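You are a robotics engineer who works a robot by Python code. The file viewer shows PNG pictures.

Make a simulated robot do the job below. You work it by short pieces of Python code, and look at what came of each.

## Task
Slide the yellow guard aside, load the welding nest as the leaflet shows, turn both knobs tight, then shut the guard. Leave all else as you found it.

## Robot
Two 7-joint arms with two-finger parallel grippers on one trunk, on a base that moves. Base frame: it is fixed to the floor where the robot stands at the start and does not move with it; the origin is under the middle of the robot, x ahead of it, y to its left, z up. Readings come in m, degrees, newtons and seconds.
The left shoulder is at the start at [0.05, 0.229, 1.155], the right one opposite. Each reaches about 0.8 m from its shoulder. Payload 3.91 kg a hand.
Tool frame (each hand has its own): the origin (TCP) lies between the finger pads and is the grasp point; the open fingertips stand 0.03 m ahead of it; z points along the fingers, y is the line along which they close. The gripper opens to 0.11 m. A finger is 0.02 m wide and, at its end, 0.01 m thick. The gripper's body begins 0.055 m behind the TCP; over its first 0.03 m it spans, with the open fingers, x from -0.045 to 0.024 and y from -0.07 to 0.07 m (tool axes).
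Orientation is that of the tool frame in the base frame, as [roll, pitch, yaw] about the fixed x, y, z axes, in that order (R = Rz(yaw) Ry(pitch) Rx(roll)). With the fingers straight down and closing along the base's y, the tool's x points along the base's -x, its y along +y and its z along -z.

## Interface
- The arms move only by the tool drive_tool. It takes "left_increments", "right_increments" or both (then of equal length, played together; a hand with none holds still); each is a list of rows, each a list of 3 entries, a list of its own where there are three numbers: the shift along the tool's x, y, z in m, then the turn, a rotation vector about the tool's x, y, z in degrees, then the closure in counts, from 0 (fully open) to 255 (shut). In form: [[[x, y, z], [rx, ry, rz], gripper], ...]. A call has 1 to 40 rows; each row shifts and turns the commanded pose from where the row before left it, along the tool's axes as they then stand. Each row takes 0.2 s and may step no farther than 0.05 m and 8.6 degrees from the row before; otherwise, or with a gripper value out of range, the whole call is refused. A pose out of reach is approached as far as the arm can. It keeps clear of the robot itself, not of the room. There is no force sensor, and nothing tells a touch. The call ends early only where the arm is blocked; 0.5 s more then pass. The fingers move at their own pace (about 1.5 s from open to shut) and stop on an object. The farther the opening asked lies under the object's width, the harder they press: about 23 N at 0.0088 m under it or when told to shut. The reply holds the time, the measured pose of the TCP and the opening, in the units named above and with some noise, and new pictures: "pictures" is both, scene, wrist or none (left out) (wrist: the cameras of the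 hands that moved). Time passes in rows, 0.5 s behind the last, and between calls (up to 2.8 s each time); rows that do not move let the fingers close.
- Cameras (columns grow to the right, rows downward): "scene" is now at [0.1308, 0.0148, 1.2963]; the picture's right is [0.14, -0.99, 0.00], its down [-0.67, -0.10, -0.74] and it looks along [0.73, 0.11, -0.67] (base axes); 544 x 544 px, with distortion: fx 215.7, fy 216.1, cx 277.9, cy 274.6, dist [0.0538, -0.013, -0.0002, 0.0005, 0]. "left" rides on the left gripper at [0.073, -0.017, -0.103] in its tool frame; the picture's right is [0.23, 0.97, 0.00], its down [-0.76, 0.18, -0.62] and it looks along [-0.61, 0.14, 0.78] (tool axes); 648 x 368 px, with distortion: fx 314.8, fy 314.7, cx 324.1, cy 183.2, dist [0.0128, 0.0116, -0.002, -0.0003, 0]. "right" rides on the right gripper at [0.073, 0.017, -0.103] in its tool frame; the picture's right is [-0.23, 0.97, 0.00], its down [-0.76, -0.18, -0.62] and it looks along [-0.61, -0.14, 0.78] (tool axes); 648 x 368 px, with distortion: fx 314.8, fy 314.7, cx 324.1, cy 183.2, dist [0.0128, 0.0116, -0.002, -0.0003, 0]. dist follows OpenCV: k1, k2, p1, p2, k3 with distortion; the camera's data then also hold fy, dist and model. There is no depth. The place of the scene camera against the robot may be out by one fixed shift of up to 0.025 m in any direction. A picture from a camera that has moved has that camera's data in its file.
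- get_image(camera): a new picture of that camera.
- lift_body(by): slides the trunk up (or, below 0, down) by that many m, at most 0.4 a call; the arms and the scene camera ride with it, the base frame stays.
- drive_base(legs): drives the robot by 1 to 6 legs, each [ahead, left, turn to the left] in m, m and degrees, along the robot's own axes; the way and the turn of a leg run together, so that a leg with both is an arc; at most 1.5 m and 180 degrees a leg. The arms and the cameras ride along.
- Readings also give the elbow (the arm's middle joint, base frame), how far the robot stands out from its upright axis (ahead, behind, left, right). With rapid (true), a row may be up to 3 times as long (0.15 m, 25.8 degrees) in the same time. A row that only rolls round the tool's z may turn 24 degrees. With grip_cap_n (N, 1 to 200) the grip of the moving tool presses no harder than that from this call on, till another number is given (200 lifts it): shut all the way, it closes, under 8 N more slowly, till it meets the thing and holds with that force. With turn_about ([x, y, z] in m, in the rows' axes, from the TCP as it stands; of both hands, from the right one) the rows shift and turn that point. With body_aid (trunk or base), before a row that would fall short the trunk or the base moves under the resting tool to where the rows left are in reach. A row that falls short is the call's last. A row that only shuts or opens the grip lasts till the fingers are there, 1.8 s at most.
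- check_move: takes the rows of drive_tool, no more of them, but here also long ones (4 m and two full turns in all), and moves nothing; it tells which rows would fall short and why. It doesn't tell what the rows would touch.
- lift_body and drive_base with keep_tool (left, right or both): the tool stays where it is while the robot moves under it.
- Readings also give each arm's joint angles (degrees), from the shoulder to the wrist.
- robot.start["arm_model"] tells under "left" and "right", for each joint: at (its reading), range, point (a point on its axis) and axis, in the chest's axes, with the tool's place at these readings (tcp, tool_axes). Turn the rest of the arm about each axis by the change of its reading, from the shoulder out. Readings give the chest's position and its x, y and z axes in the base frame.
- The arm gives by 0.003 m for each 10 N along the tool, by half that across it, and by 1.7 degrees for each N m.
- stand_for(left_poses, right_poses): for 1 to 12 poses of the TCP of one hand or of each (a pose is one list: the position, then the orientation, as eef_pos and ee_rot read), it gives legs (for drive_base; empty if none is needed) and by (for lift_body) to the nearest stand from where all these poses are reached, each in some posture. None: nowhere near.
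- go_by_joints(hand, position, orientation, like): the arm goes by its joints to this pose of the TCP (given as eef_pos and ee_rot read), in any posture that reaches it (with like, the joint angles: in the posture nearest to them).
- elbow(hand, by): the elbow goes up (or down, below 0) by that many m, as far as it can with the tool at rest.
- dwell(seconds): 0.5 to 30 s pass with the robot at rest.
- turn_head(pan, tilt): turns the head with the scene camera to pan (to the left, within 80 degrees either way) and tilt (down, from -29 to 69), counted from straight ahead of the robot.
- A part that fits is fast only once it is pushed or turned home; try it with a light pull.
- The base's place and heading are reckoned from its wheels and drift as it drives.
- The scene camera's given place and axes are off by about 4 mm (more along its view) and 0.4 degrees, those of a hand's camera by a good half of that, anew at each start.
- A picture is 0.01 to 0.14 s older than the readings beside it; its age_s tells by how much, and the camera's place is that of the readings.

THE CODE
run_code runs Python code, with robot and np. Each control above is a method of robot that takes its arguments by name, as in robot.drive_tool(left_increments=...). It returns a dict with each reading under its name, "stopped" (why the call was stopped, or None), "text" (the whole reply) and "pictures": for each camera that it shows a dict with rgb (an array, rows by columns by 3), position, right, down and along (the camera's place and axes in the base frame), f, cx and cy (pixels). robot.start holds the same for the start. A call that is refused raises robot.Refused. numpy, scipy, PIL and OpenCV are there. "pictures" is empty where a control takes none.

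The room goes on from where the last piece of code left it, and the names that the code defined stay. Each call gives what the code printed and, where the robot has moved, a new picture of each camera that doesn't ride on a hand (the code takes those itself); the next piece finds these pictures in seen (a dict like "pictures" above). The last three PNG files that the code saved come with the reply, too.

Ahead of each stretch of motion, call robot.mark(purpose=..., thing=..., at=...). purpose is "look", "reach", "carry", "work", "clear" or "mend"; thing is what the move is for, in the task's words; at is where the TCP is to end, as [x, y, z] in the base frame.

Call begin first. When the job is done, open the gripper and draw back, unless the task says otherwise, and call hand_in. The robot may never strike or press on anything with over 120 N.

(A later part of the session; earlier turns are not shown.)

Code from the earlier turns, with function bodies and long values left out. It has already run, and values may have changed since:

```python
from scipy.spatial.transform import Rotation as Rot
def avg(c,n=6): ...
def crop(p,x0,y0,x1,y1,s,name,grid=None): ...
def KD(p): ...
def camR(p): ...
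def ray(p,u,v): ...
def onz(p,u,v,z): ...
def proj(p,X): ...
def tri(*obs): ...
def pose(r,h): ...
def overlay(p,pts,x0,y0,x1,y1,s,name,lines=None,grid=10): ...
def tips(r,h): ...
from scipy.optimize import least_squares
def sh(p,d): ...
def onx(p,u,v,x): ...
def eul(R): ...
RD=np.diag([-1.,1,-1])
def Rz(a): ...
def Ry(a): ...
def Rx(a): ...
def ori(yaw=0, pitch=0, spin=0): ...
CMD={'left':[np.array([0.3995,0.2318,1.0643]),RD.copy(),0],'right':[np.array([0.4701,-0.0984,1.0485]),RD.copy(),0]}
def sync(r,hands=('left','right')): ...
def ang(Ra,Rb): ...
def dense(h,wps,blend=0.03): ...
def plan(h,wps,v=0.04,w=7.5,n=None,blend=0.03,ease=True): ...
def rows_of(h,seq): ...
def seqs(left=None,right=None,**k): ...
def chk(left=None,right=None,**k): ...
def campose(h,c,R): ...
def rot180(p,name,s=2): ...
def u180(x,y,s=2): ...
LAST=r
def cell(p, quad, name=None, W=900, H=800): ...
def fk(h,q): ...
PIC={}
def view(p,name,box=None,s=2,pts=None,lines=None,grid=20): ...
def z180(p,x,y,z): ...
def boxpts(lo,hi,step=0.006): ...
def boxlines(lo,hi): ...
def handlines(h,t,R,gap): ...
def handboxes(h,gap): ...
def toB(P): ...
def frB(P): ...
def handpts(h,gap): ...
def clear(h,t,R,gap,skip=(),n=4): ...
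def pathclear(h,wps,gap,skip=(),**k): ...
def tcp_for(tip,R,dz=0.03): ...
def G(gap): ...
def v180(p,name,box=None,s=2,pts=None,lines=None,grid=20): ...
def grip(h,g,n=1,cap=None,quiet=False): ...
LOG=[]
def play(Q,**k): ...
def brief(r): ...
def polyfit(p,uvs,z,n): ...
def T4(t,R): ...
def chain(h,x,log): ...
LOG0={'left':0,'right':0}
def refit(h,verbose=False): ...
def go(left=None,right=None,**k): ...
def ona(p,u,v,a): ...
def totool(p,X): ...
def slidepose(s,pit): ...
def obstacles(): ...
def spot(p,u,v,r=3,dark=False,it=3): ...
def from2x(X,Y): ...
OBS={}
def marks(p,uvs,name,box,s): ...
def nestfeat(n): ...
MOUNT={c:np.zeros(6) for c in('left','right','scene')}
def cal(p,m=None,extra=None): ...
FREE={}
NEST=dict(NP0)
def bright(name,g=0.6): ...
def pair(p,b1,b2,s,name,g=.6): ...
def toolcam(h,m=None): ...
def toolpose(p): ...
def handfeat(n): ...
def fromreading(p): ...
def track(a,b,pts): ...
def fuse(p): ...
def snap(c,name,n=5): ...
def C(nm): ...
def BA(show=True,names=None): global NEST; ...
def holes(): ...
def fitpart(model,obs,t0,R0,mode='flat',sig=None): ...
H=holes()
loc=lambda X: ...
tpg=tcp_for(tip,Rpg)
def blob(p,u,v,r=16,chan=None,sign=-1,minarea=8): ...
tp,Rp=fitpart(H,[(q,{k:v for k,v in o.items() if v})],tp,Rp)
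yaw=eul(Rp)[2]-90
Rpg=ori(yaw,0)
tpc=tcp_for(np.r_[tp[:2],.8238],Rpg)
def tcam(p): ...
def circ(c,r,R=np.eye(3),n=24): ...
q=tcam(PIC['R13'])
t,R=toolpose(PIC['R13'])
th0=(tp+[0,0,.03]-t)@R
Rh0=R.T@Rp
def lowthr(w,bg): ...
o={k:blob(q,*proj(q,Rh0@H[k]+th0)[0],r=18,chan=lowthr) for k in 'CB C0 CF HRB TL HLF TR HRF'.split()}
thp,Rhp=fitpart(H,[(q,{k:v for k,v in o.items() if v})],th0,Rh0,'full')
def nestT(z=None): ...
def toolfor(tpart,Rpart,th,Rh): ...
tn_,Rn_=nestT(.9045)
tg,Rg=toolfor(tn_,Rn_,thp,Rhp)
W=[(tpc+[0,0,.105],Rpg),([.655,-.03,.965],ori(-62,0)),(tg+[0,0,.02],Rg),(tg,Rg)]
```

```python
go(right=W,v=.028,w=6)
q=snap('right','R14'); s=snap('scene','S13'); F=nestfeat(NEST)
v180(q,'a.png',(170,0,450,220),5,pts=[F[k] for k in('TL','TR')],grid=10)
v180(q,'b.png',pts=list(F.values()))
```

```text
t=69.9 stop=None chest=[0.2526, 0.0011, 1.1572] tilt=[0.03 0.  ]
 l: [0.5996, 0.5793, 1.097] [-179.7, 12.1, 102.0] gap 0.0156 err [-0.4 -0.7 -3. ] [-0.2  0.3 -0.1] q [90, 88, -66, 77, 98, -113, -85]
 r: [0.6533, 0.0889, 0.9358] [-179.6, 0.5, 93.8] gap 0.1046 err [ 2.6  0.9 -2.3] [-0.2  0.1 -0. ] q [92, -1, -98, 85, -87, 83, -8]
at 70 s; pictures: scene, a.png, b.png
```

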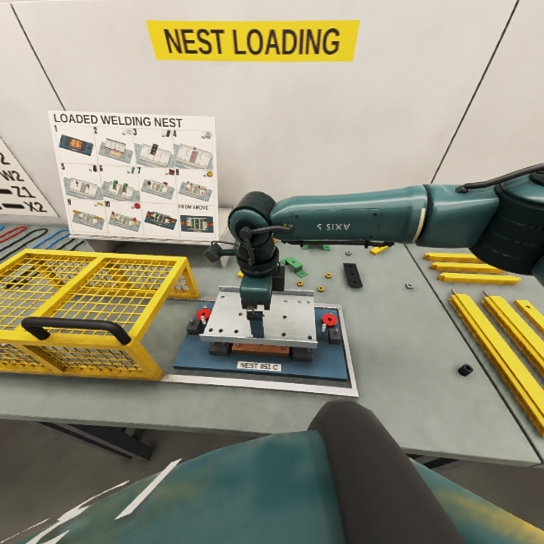

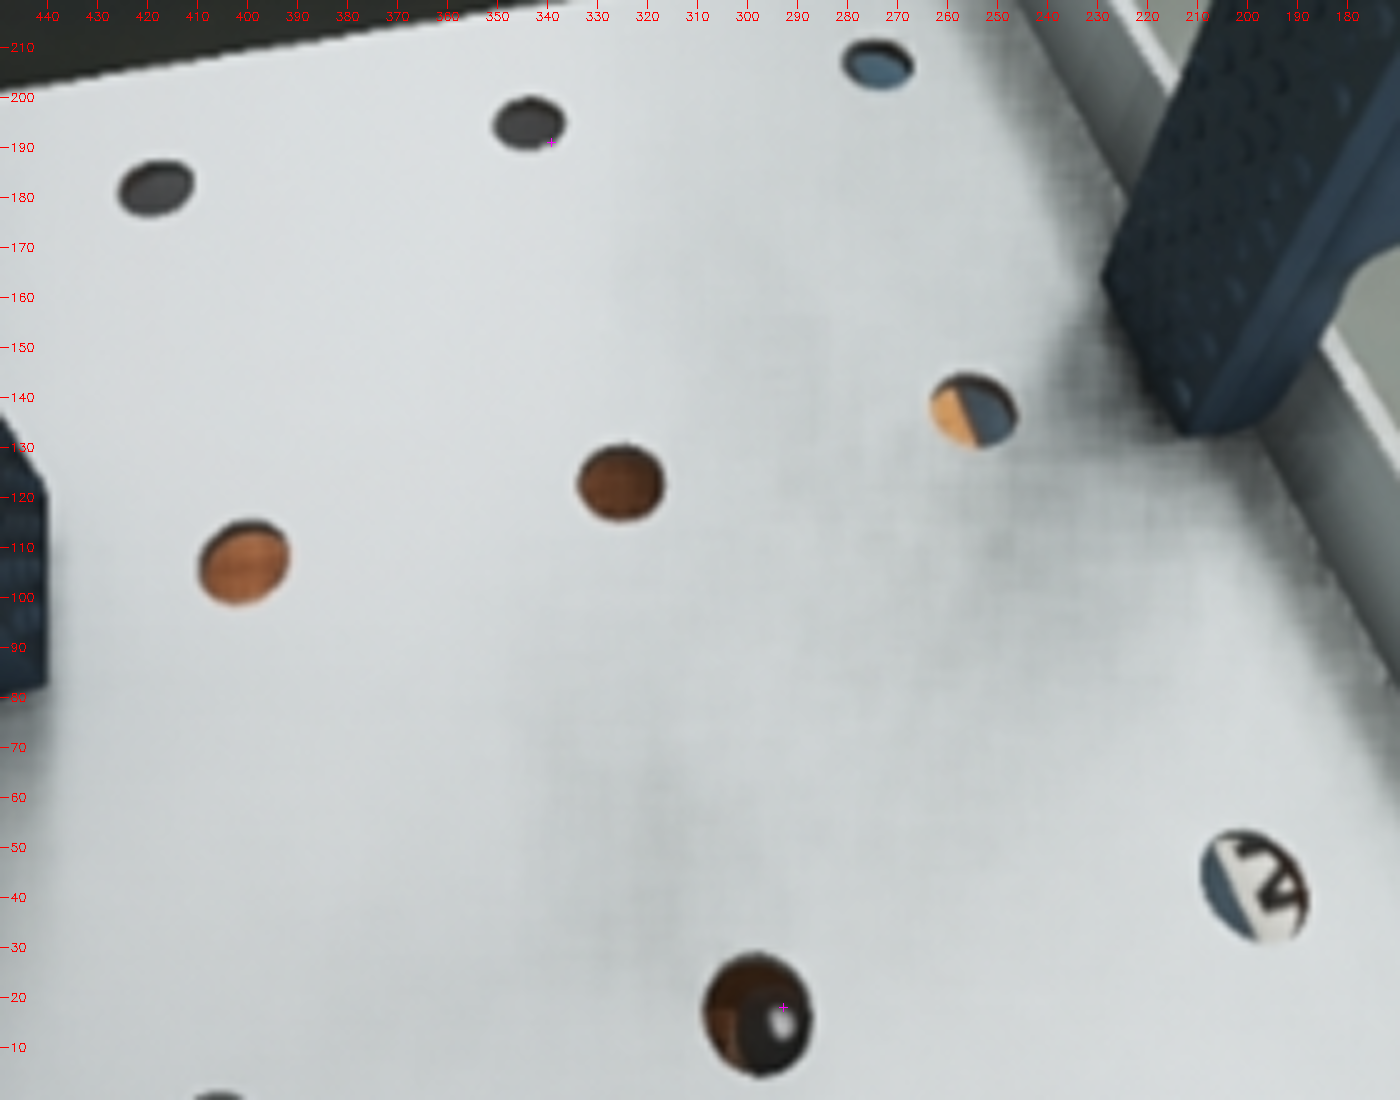

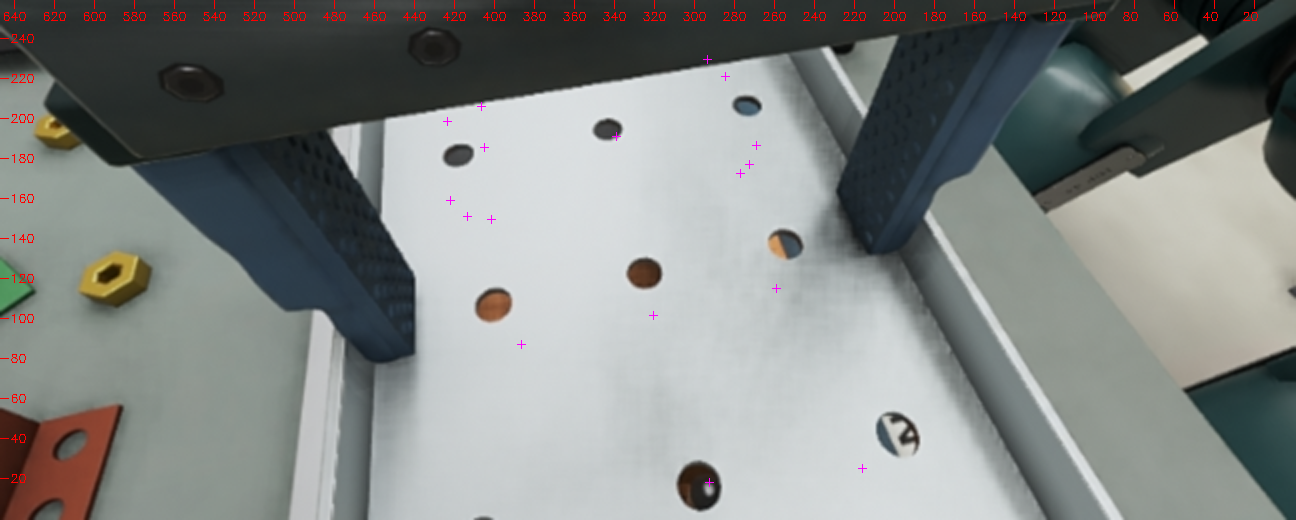

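```python
def relocate(p,obs,sig=(.0006,.15)):
    """refine the picture's camera pose on known nest features"""
    F=nestfeat(NEST); F.update(FREE)
    def mk(e):
        R=camR(p); q=dict(p); q['position']=np.array(p['position'])+R@e[:3]; q['right'],q['down'],q['along']=(R@Rot.from_rotvec(e[3:]).as_matrix()).T; return q
    f=least_squares(lambda e:np.r_[((proj(mk(e),[F[k] for k in obs])-np.array(list(obs.values()),float))/.35).ravel(),e[:3]/sig[0],e[3:]/np.radians(sig[1])],np.zeros(6),x_scale=.001,loss='soft_l1',f_scale=2)
    print('reloc',((camR(p)@f.x[:3])*1000).round(1),np.degrees(f.x[3:]).round(2),'res',(f.fun[:-6]*.35).round(1)); return mk(f.x)
def inworld(p,th,Rh):
    tc=toolcam(p['cam']); R=camR(p)@camR(tc).T; t=np.array(p['position'])-R@tc['position']; return R@th+t,R@Rh
def nestloc(t,R=None):
    a=(np.array(t)-nestT()[0])@nestT()[1]
    return (a*1000).round(2) if R is None else ((a*1000).round(2),np.degrees(Rot.from_matrix(nestT()[1].T@R).as_rotvec()).round(2))
q=relocate(C('R14'),{'TL':spot(PIC['R14'],293,15,r=3)})
qt=tcam(PIC['R14'])
o={k:blob(qt,*proj(qt,Rhp@H[k]+thp)[0],r=18,chan=lowthr) for k in 'CB C0 HRB TL TR HRF'.split()}
thp,Rhp=fitpart(H,[(qt,o)],thp,Rhp,'full',sig=[.001]*3+[.005]*3)
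tw,Rw=inworld(q,thp,Rhp); print(nestloc(tw,Rw))
s=C('S13'); view(s,'a.png',(180,275,350,375),8,pts=[Rw@h+tw for h in H.values()]+[F[k] for k in('SL','SR','EL','ER')],grid=10)
```

```text
reloc [-0.2 -0.8  0.2] [-0.13 -0.01 -0.02] res [-0.   0.1]
fit [ 0.0004 -0.0001  0.0337] [-179.68, 0.31, 89.96] rms px 0.09 max 0.16
(array([ 2.31, -0.1 , 49.61]), array([-0.28,  0.18, -0.03]))
at 70 s; pictures: a.png
```

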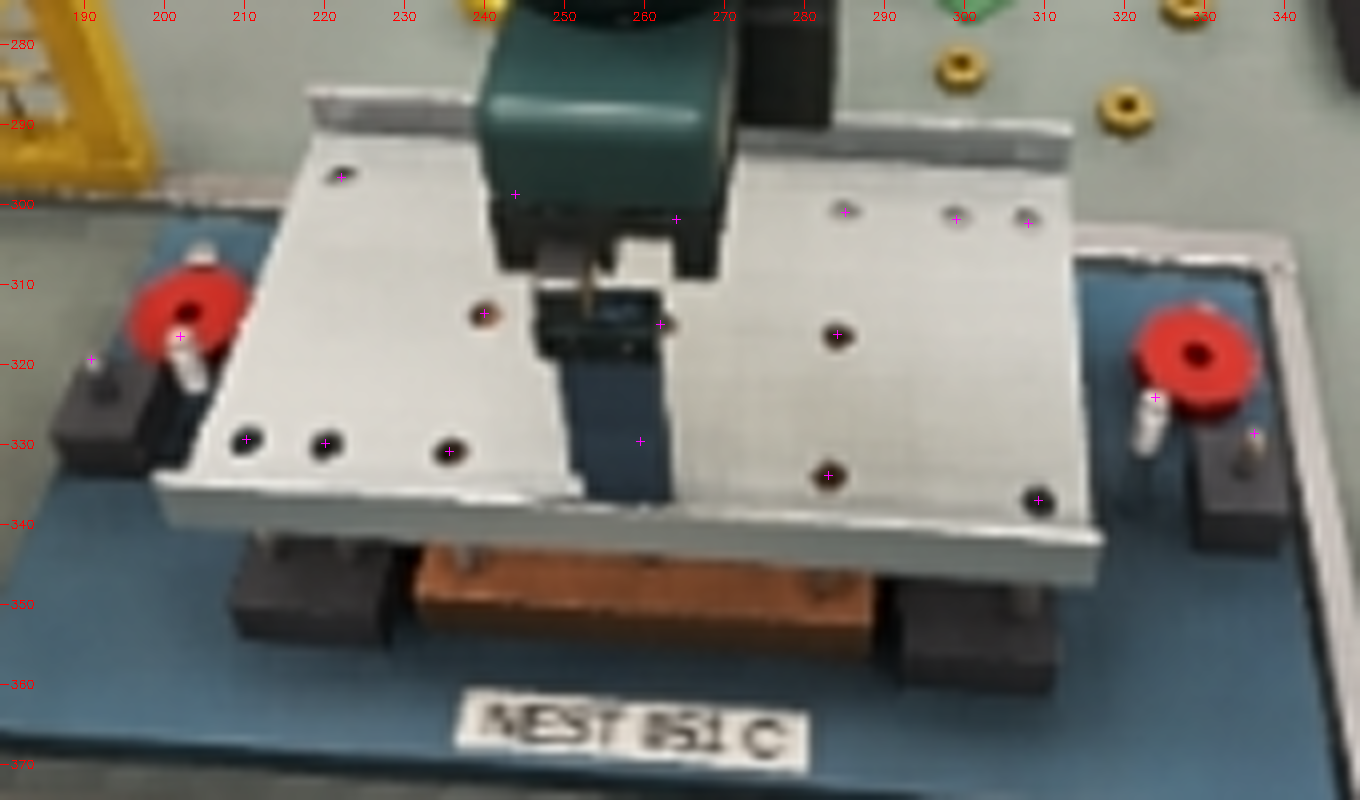

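```python
def dW(d): return nestT()[1]@(np.array(d,float)/1000)
c0,R0_=CMD['right'][0].copy(),CMD['right'][1].copy()
c1=c0+dW([-2.2,0.1,0])
go(right=[(c1+[0,0,-.001],R0_),(c1+[0,0,-.008],R0_),(c1+[0,0,-.027],R0_)],v=.006,blend=0,ease=False)
q=snap('right','R15'); v180(q,'a.png',(170,0,450,220),5,pts=[F[k] for k in('TL','TR','C0','CF','CB')],grid=10)
```

```text
t=71.3 stop=None chest=[0.2526, 0.0013, 1.1572] tilt=[0.03 0.01]
 l: [0.5995, 0.5795, 1.0969] [-179.7, 12.1, 102.0] gap 0.0156 err [-0.5 -0.5 -3.1] [-0.2  0.3 -0.1] q [90, 88, -66, 77, 98, -113, -85]
 r: [0.6517, 0.0887, 0.9096] [-179.5, 0.5, 93.8] gap 0.1046 err [ 3.2  0.7 -1.5] [-0.2  0.2 -0. ] q [90, -1, -100, 85, -89, 80, -8]
at 71 s; pictures: scene, a.png
```

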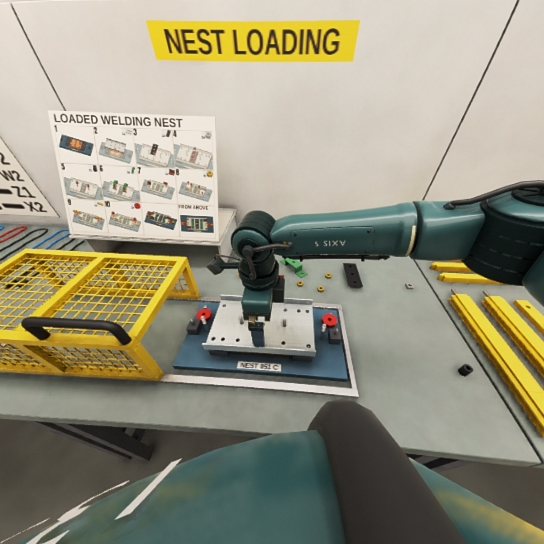

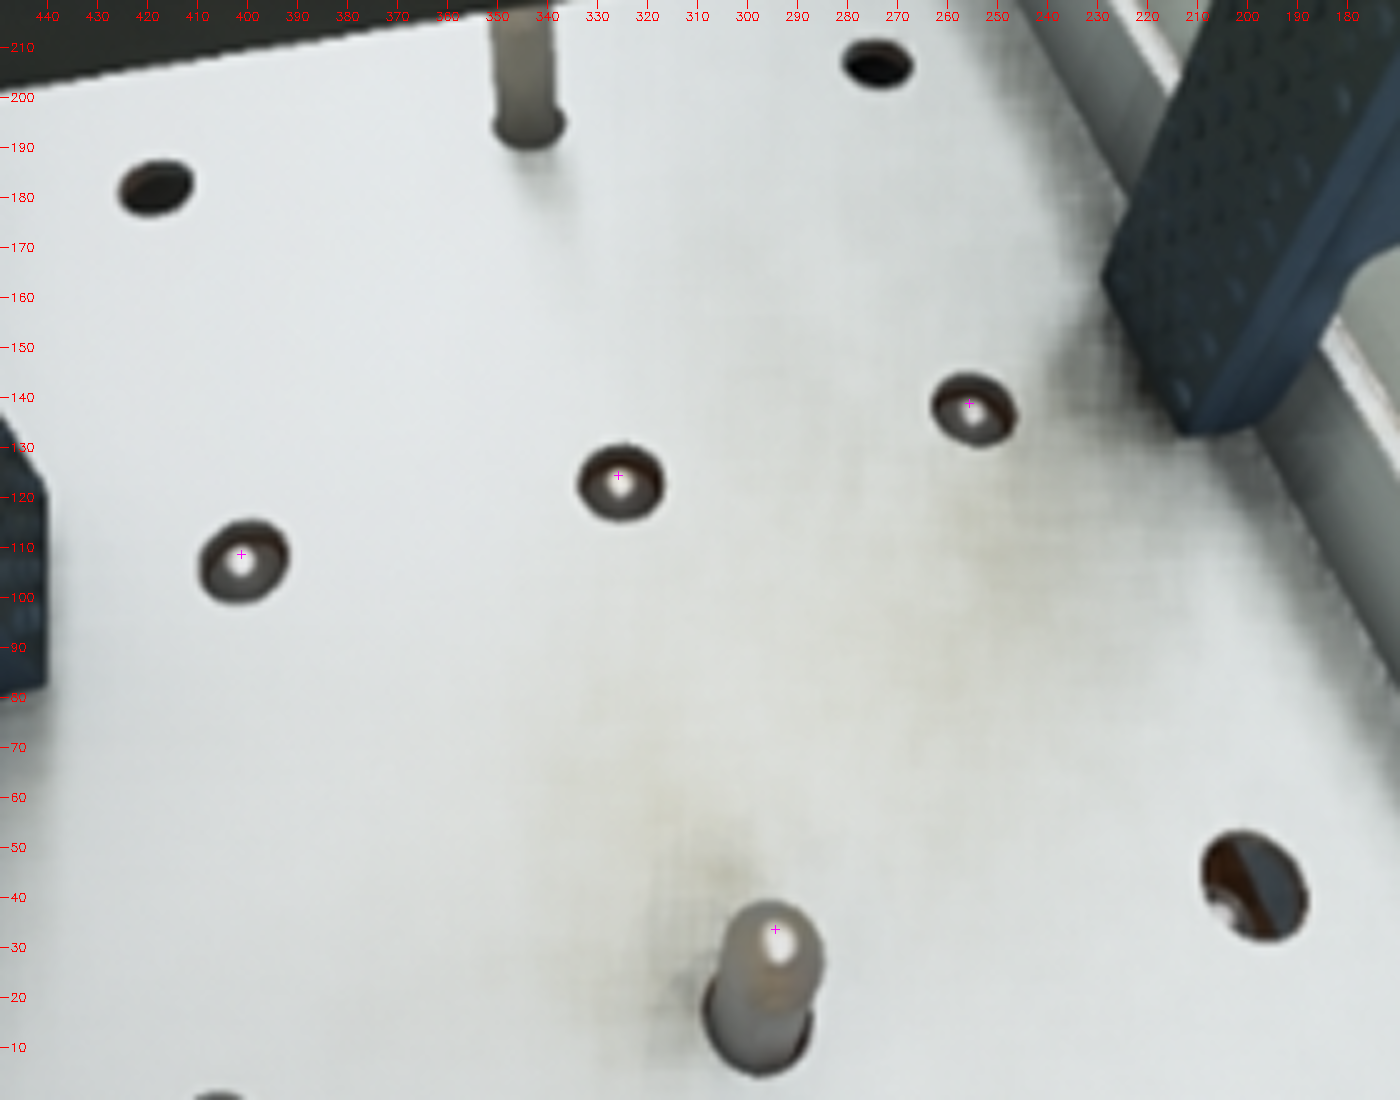

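```python
OBS['R15']={k:spot(PIC['R15'],*v,r=4) for k,v in dict(TL=(294,31),C0=(325.5,123),CB=(401,107),CF=(255,137)).items()}
go(right=[(c1+[0,0,-.0505],R0_)],v=.007,ease=False)
q=snap('right','R16'); v180(q,'a.png',pts=[F[k] for k in H])
s=snap('scene','S14'); view(s,'b.png',(180,290,350,380),8,grid=10)
```

```text
t=72.4 stop=None chest=[0.2505, 0.0021, 1.1577] tilt=[-0.03  0.  ]
 l: [0.5988, 0.5794, 1.0975] [-179.8, 12.2, 102.0] gap 0.0156 err [-1.2 -0.6 -2.5] [-0.2  0.1 -0. ] q [90, 88, -66, 77, 98, -113, -85]
 r: [0.651, 0.0876, 0.8909] [-179.6, 0.4, 93.9] gap 0.1046 err [ 2.5 -0.4  3.3] [-0.1  0.1  0.1] q [89, -1, -102, 84, -90, 78, -8]
at 72 s; pictures: scene, a.png, b.png
```

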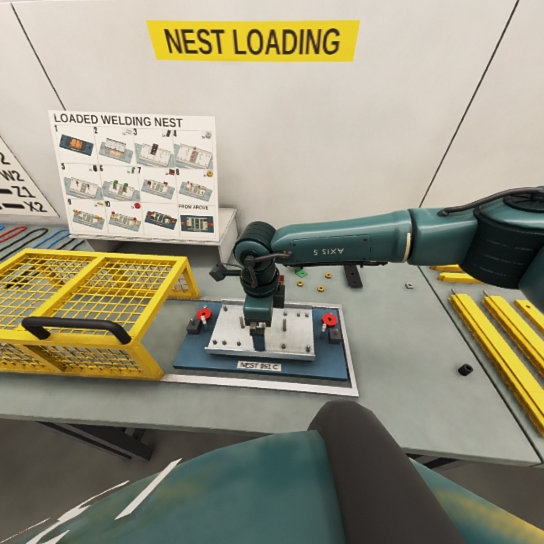

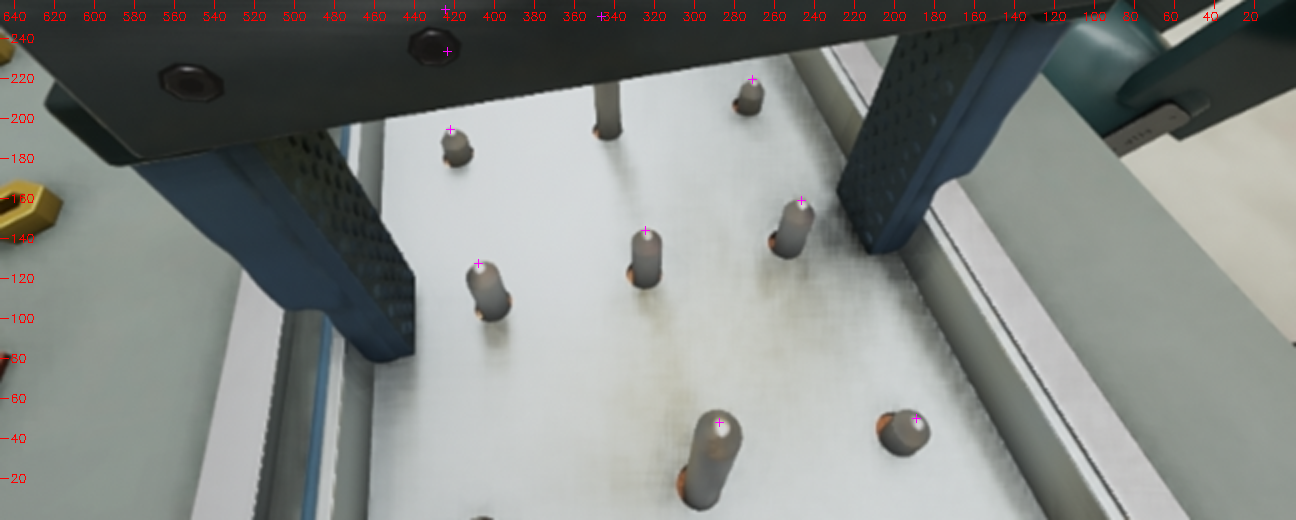

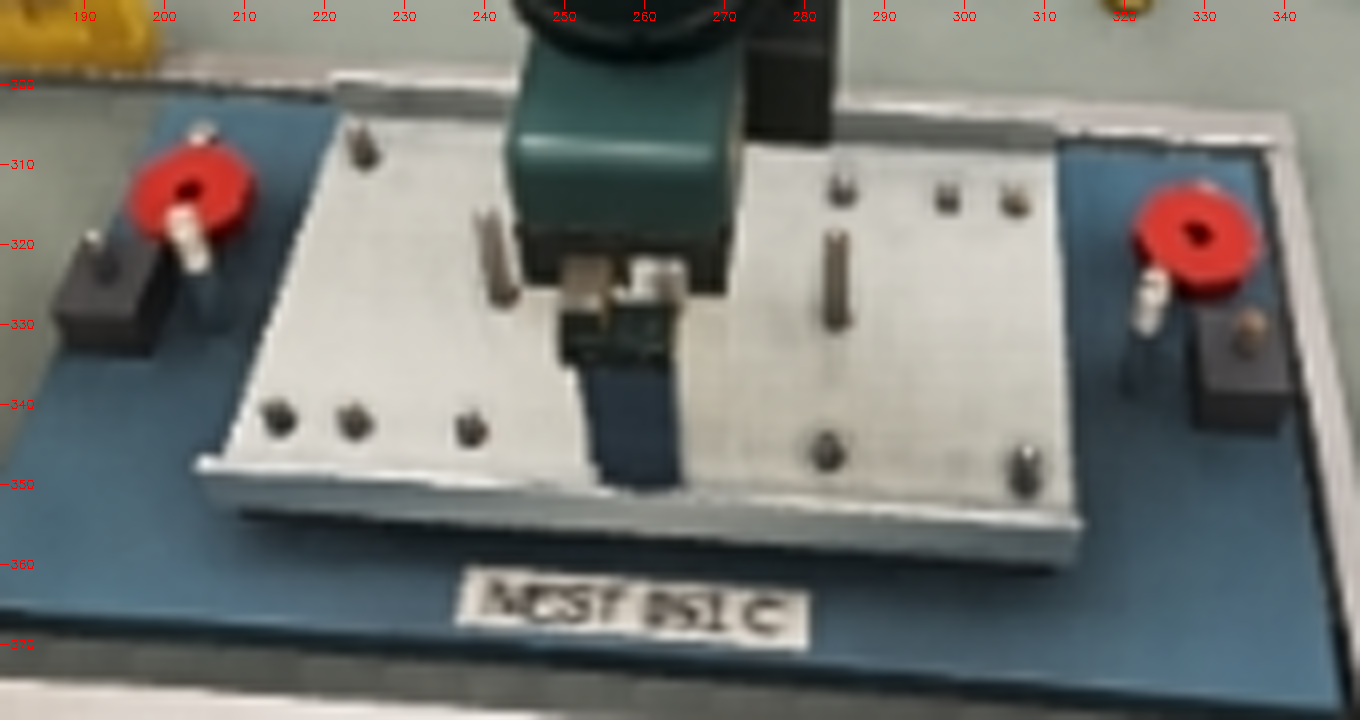

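```python
OBS['R16']={k:spot(PIC['R16'],*(proj(C('R16'),F[k])[0]+[0,-2]),r=4) for k in('TL','C0','CB','CF','HLF')}
BA(False); print({k:round(float(v),4) for k,v in NEST.items()},MOUNT['right'][:3]*1000)
q=relocate(C('R16'),OBS['R16']); print(nestloc(*inworld(q,thp,Rhp)))
for x in (0.93,0.96,0.99,1.02):
    r=robot.stand_for(left_poses=[[x,0.2,0.86]+eul(RD)],right_poses=[[x,-0.2,0.86]+eul(RD)]); print(x,r['text'].replace('\n',' '))
for dx in(0.05,0.08):
  for yaw,pit in((-87,0),(-87,-15),(4,-15),(-40,-10)):
    R=ori(yaw,pit); t=tcp_for([.5215-dx,-.07,.828],R); print(dx,yaw,pit,end=' ')
    chk(right=[([.6,0,1.0],R),(t+[0,0,.06],R),(t,R)],v=.1,w=30)
```

```text
{'x': 0.6504, 'y': 0.0887, 'yaw': 3.8242, 'cA': 0.0359, 'hA': 0.042, 'hB': 0.047, 'aA': 0.0419, 'aB1': 0.0779, 'aB2': 0.098, 'nA': 0.045, 'nB': 0.098, 'sB': 0.1316, 'eB': 0.1594, 'zc': 0.8759, 'zt': 0.8973, 'zh': 0.868, 'za': 0.8679, 'zn': 0.8738, 'zs': 0.888, 'ze': 0.875, 'z0': 0.8534, 'kA': 0.0516, 'kB': 0.0598, 'gA': 0.0573, 'gB1': 0.0684, 'gB2': 0.1074, 'zk': 0.8541, 'fx': 0.0097, 'fy': 0.0555, 'fz': 0.0301, 'bx': 0.0238, 'by1': 0.0451, 'by2': 0.0248, 'bz': -0.0636} [-0.7561662   2.08958735  2.03999817]
reloc [ 0.  -0.5 -0.6] [ 0.15  0.11 -0.03] res [-0.4  1.2  1.6 -2.4 -0.1 -0.3 -1.   2.5  0.5 -0.8]
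(array([ 0.69, -0.48,  2.71]), array([ 0.11, -0.04,  0.2 ]))
0.93 legs: [[0.075, 0.0, 0.0]] by: -0.1
0.96 legs: None by: None
0.99 legs: None by: None
1.02 legs: None by: None
0.05 -87 0 5 rows: every row is in reach
0.05 -87 -15 5 rows: right hand would fall short: row 4 (row 4: joint 4 at its end (1 is at the shoulder); short by 0.02 m and 0.0 degrees; another posture of the arm reaches the last pose; with body_aid the robot looks for a place from which the rows are in reach)
0.05 4 -15 7 rows: every row is in reach
0.05 -40 -10 5 rows: every row is in reach
0.08 -87 0 6 rows: every row is in reach
0.08 -87 -15 6 rows: right hand would fall short: row 5, 6 (row 5: joint 4 at its end (1 is at the shoulder); short by 0.06 m and 0.0 degrees; the last pose is in reach with the trunk moved by 0.05 m; with body_aid the robot looks for a place from which the rows are in reach)
0.08 4 -15 7 rows: right hand would fall short: row 7 (row 7: the arm would meet the robot's body; short by 0.013 m and 0.0 degrees; another posture of the arm reaches the last pose; with body_aid the robot looks for a place from which the rows are in reach)
0.08 -40 -10 6 rows: every row is in reach
at 72 s; pictures: scene
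```

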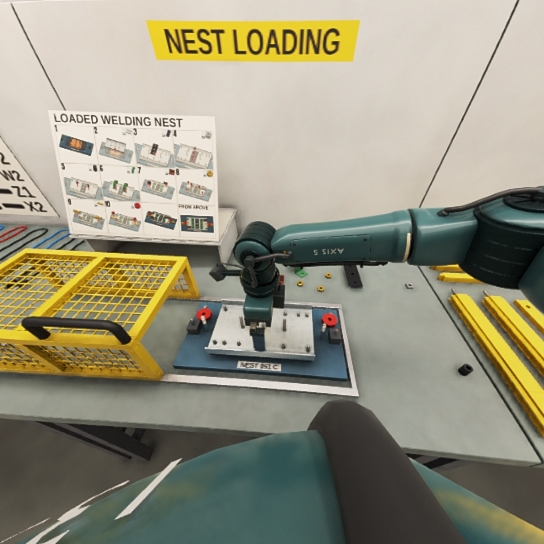

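```python
OBS.pop('R16'); BA(False); F=nestfeat(NEST)
r3=C('R3')
for uv in[(97,185),(95,150),(123,105),(78,20),(296,180)]: print(uv,[onz(r3,*uv,z).round(3) for z in(.78,.82)])
print('edge',onz(r3,290,160,.8185),onz(r3,247,0,.8185))
s=C('S11'); view(s,'a.png',(290,230,420,300),10,grid=10); view(s,'b.png',(230,230,340,300),12,grid=10)
```

```text
(97, 185) [array([ 0.187, -0.13 ,  0.78 ]), array([ 0.225, -0.121,  0.82 ])]
(95, 150) [array([ 0.205, -0.081,  0.78 ]), array([ 0.241, -0.076,  0.82 ])]
(123, 105) [array([ 0.268, -0.028,  0.78 ]), array([ 0.298, -0.029,  0.82 ])]
(78, 20) [array([0.251, 0.074, 0.78 ]), array([0.282, 0.063, 0.82 ])]
(296, 180) [array([ 0.477, -0.16 ,  0.78 ]), array([ 0.486, -0.148,  0.82 ])]
edge [ 0.4835503  -0.12216755  0.8185    ] [0.47175966 0.05266249 0.8185    ]
at 72 s; pictures: a.png, b.png
```

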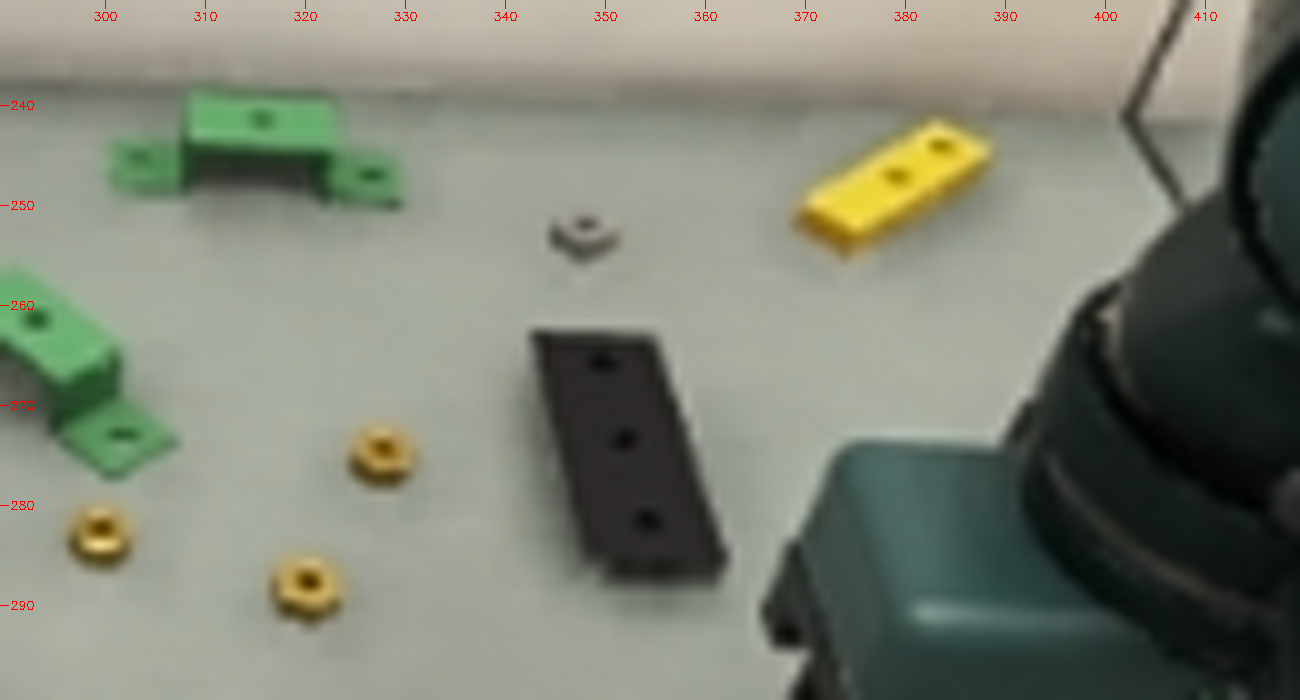

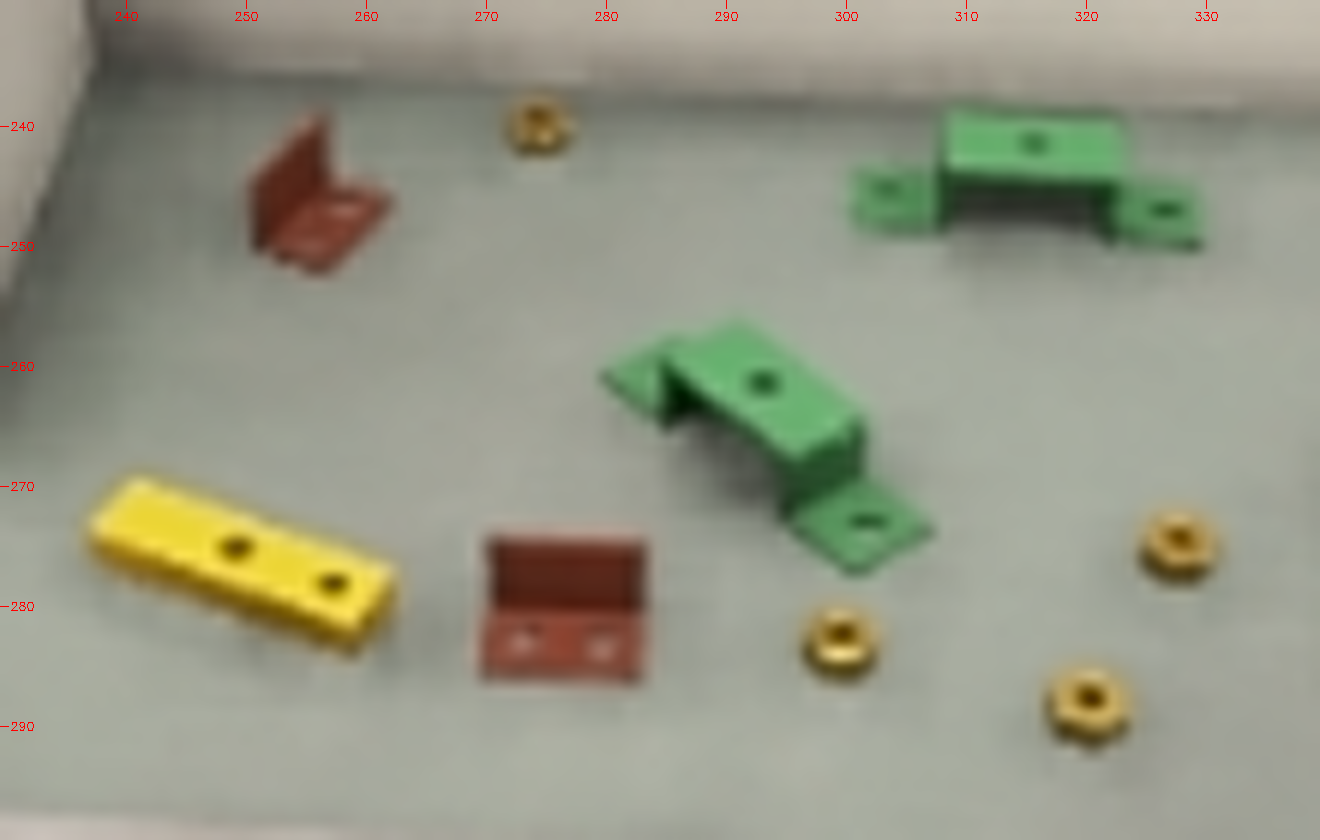

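```python
s=C('S11'); PARTS={}
for n,(u,v,z) in dict(strip=(351.8,273.3,.823),stripB=(349.7,265.5,.823),stripF=(354.2,281.5,.823),sqA=(348.1,252,.8255),sqB=(409,284.3,.8255),hatA=(315.7,241.4,.846),hatA1=(303.5,245.2,.821),hatA2=(326.6,246.9,.821),hatB=(293,261.3,.846),hatB1=(301.8,273,.821),
    yelA=(379.2,247.1,.827),yelA1=(383.5,244.1,.827),yelB=(249.1,275.2,.827),yelB1=(257.1,278,.827),nutA=(274.3,239.2,.8265),nutB=(320.4,287.5,.8265),nutC=(327.7,274.3,.8265),nutD=(299.6,282.2,.8265),
    redA1=(256.3,238.7,.848),redA2=(250.6,244.7,.848),redB1=(270,274.3,.848),redB2=(283.3,274.8,.848),spB=(467.5,367.3,.84),knobL=(203,313.2,.855),knobR=(329.2,318.6,.855)).items():
    PARTS[n]=onz(s,u,v,z); print(n,PARTS[n].round(4))
PARTS['spA']=onz(C('R3'),311,114.5,.84); print(PARTS['spA'])
robot.mark(purpose='clear',thing='plate',at=(c1+[0,0,.01]).tolist())
play({'right':[(c1+[0,0,-.0485],R0_,G(.094))]*2},quiet=True)
refit('right'); refit('left')
Rst=ori(3,6); 
robot.mark(purpose='reach',thing='black strip',at=[.905,-.135,.85])
go(right=[(c1+[0,0,.015],R0_),([.70,0.0,.985],ori(-60,3),G(.075)),([.82,-.135,.94],Rst,G(.056))],left=[([.56,.42,1.09],ori(-84,12))])
```

```text
strip [ 0.9071 -0.1401  0.823 ]
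stripB [ 0.9446 -0.1374  0.823 ]
stripF [ 0.8709 -0.1433  0.823 ]
sqA [ 1.0147 -0.1382  0.8255]
sqB [ 0.8788 -0.2951  0.8255]
hatA [ 1.0338 -0.0249  0.846 ]
hatA1 [1.041  0.0163 0.821 ]
hatA2 [ 1.0418 -0.0666  0.821 ]
hatB [0.9119 0.0439 0.846 ]
hatB1 [0.8888 0.0129 0.821 ]
yelA [ 1.0565 -0.247   0.827 ]
yelA1 [ 1.0775 -0.2654  0.827 ]
yelB [0.849 0.172 0.827]
yelB1 [0.8403 0.1451 0.827 ]
nutA [1.0566 0.1265 0.8265]
nutB [ 0.8279 -0.0439  0.8265]
nutC [ 0.8879 -0.066   0.8265]
nutD [0.8411 0.0168 0.8265]
redA1 [1.0181 0.1852 0.848 ]
redA2 [0.9788 0.1966 0.848 ]
redB1 [0.8396 0.1049 0.848 ]
redB2 [0.843 0.066 0.848]
spB [ 0.6352 -0.3269  0.84  ]
knobL [0.6731 0.2388 0.855 ]
knobR [ 0.7001 -0.0602  0.855 ]
[ 0.52133042 -0.07022987  0.84      ]
t=76.5 stop=None chest=[0.2506, 0.001, 1.1552] tilt=[0. 0.]
 l: [0.5587, 0.4212, 1.0915] [179.8, 12.0, 96.2] gap 0.0156 err [-1.3  1.2  1.5] [ 0.  -0.2  0.2] q [88, 96, -64, 115, 112, -105, -60]
 r: [0.8195, -0.1361, 0.9396] [-179.9, 5.9, -176.9] gap 0.0565 err [-0.5 -1.1 -0.4] [-0.1  0.1  0.1] q [92, 26, -98, 75, -91, 80, -134]
at 77 s; pictures: scene
```

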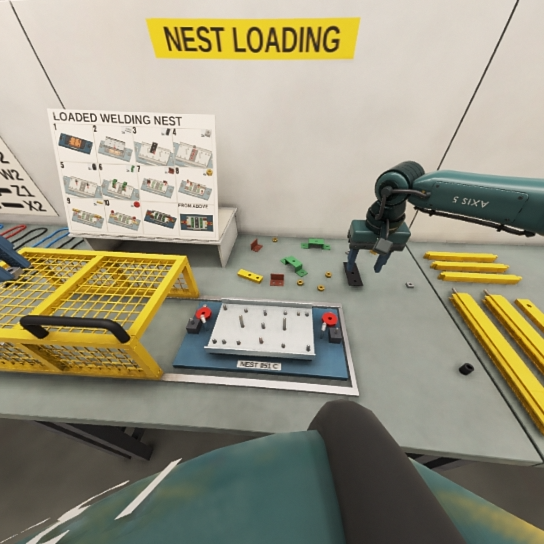

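```python
q=snap('right','R17'); s=snap('scene','S15'); p=snap('left','L20')
r0=LAST
r=robot.drive_base(legs=[[0.075,0,0]]); print(r['text'])
def baseT(r): x,y,h=r['robot x, y, heading']; return T4(np.array([x,y,0]),Rz(h))
D=baseT(r)@np.linalg.inv(baseT(r0))
for h in CMD:
    M=D@T4(CMD[h][0],CMD[h][1]); CMD[h][0]=M[:3,3].copy(); CMD[h][1]=M[:3,:3].copy(); LOG0[h]=len(LOG)
LAST=r; brief(r)
q=snap('right','R18'); s=snap('scene','S16')
v180(q,'a.png',pts=list(PARTS.values())); view(s,'b.png',(150,230,480,440),4,pts=list(PARTS.values())+[F[k] for k in list(H)+['SL','SR','EL','ER']])
```

```text
clock: 77.8
left_eef_pos: [0.6342, 0.4203, 1.0893]
left_ee_rot: [-179.9, 12.1, 95.8]
left_finger_gap: 0.0156
left_joint angles: [87.6, 95.3, -64.1, 114.3, 111.6, -105.6, -59.9]
left_elbow: [0.3648, 0.5404, 1.164]
right_eef_pos: [0.897, -0.1352, 0.9404]
right_ee_rot: [-180.0, 5.9, -177.0]
right_finger_gap: 0.0565
right_joint angles: [91.9, 26.4, -97.8, 75.1, -91.0, 79.6, -133.8]
right_elbow: [0.6629, -0.3468, 1.1598]
trunk travel left (down, up): [-0.375, 0.128]
robot x, y, heading: [0.3245, -0.0049, 0.2]
stands out: [0.609, 0.295, 0.597, 0.416]
chest position: [0.3261, 0.0007, 1.1546]
chest axes: [[1.0, 0.0037, -0.0005], [-0.0037, 1.0, 0.0], [0.0005, 0.0, 1.0]]
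head pan, tilt: [8.3, 42.4]
t=77.8 stop=None chest=[0.3261, 0.0007, 1.1546] tilt=[0.03 0.  ]
 l: [0.6342, 0.4203, 1.0893] [-179.9, 12.1, 95.8] gap 0.0156 err [-3.6  8.1 -0.7] [-0.1  0.1 -0.2] q [88, 95, -64, 114, 112, -106, -60]
 r: [0.897, -0.1352, 0.9404] [-180.0, 5.9, -177.0] gap 0.0565 err [-0.8  7.6  0.4] [-0.   0.1 -0. ] q [92, 26, -98, 75, -91, 80, -134]
at 78 s; pictures: scene, a.png, b.png
```

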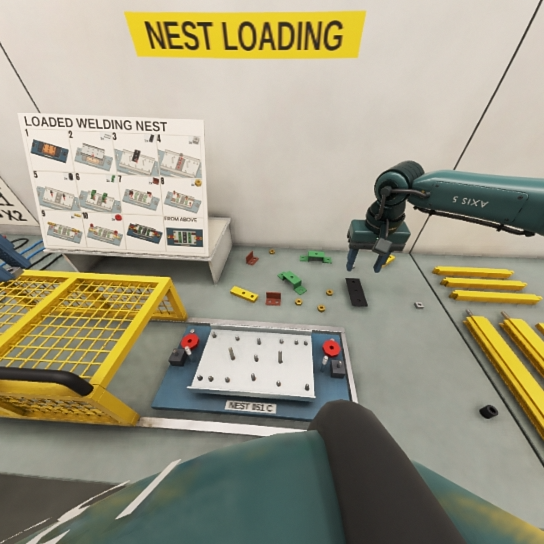

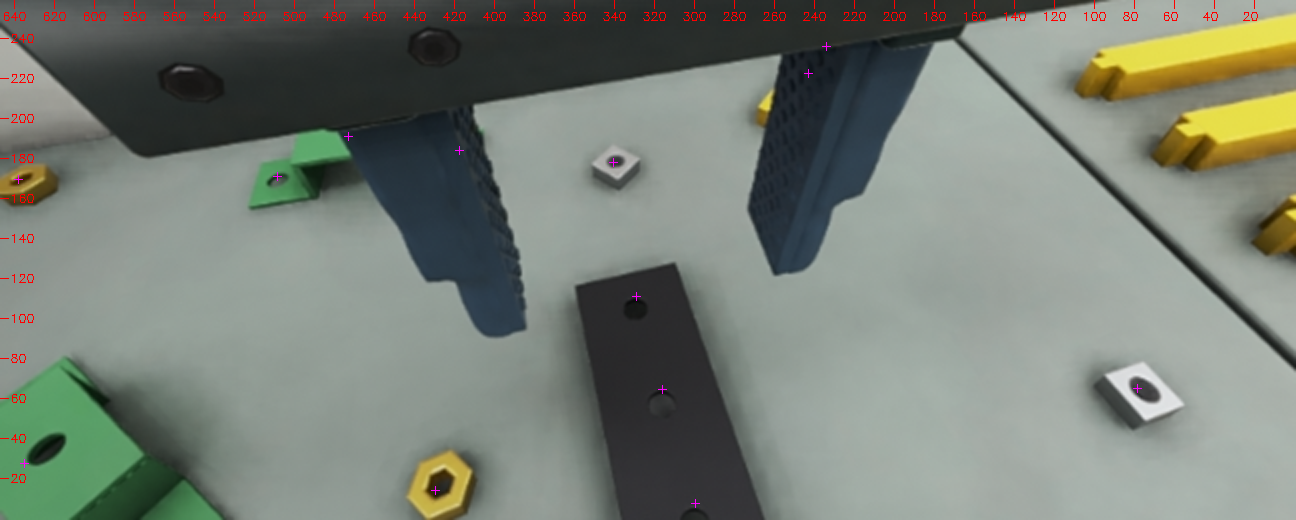

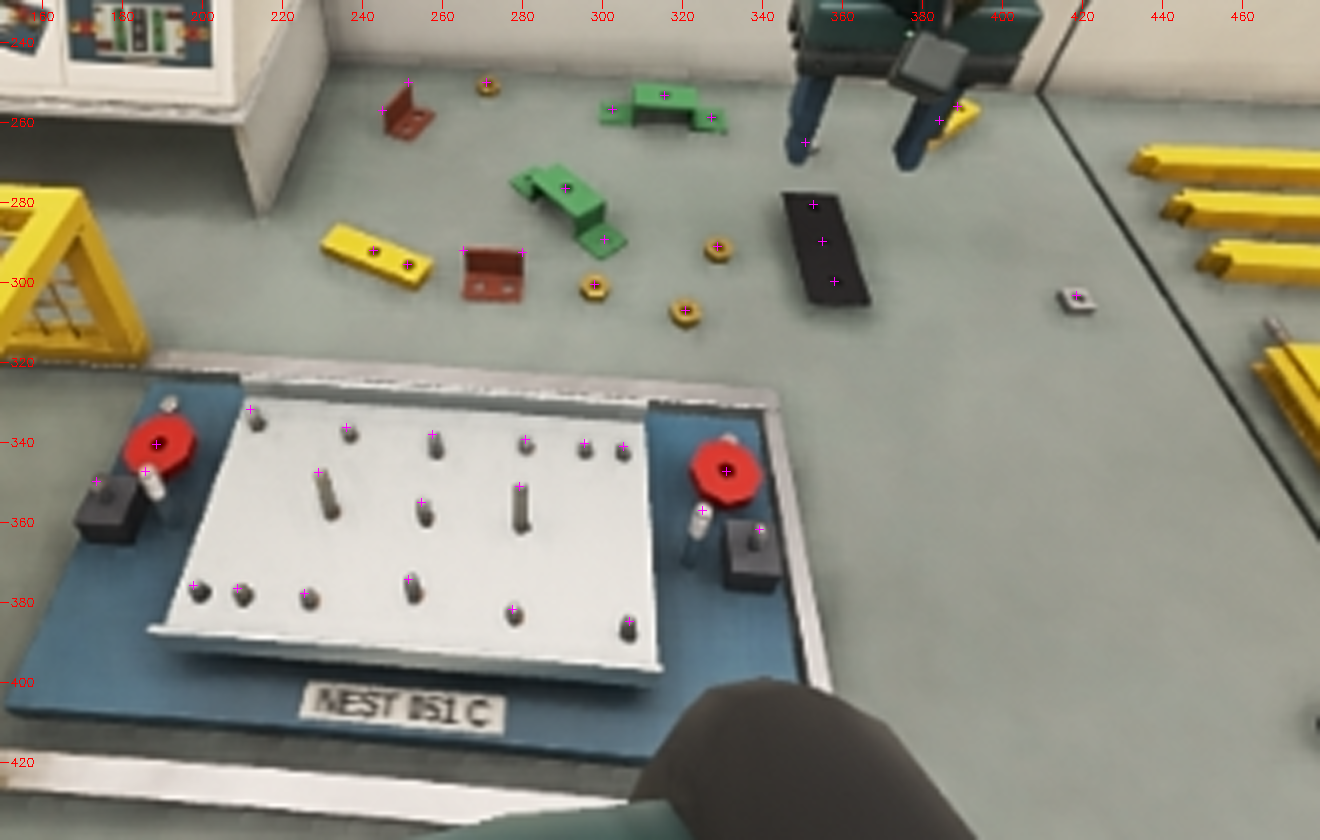

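```python
Dinv=np.linalg.inv(D); dch=np.array(r['chest position'])-r0['chest position']; dch[2]=0
for h in CMD:
    M=Dinv@T4(CMD[h][0],CMD[h][1]); CMD[h][0]=M[:3,3]+dch; CMD[h][1]=M[:3,:3].copy()
brief(LAST)
v180(C('R18'),'a.png',(250,0,380,200),6,grid=10); bright('a.png',.6)
v180(C('R17'),'b.png',(250,50,400,240),6,grid=10); bright('b.png',.6)
v180(C('R18'),'c.png',(40,30,120,90),12,grid=10)
```

```text
t=77.8 stop=None chest=[0.3261, 0.0007, 1.1546] tilt=[0.03 0.  ]
 l: [0.6342, 0.4203, 1.0893] [-179.9, 12.1, 95.8] gap 0.0156 err [-1.3  0.6 -0.7] [-0.1  0.1 -0.2] q [88, 95, -64, 114, 112, -106, -60]
 r: [0.897, -0.1352, 0.9404] [-180.0, 5.9, -177.0] gap 0.0565 err [1.5 0.1 0.4] [-0.   0.1 -0. ] q [92, 26, -98, 75, -91, 80, -134]
at 78 s; pictures: a.png, b.png, c.png
```

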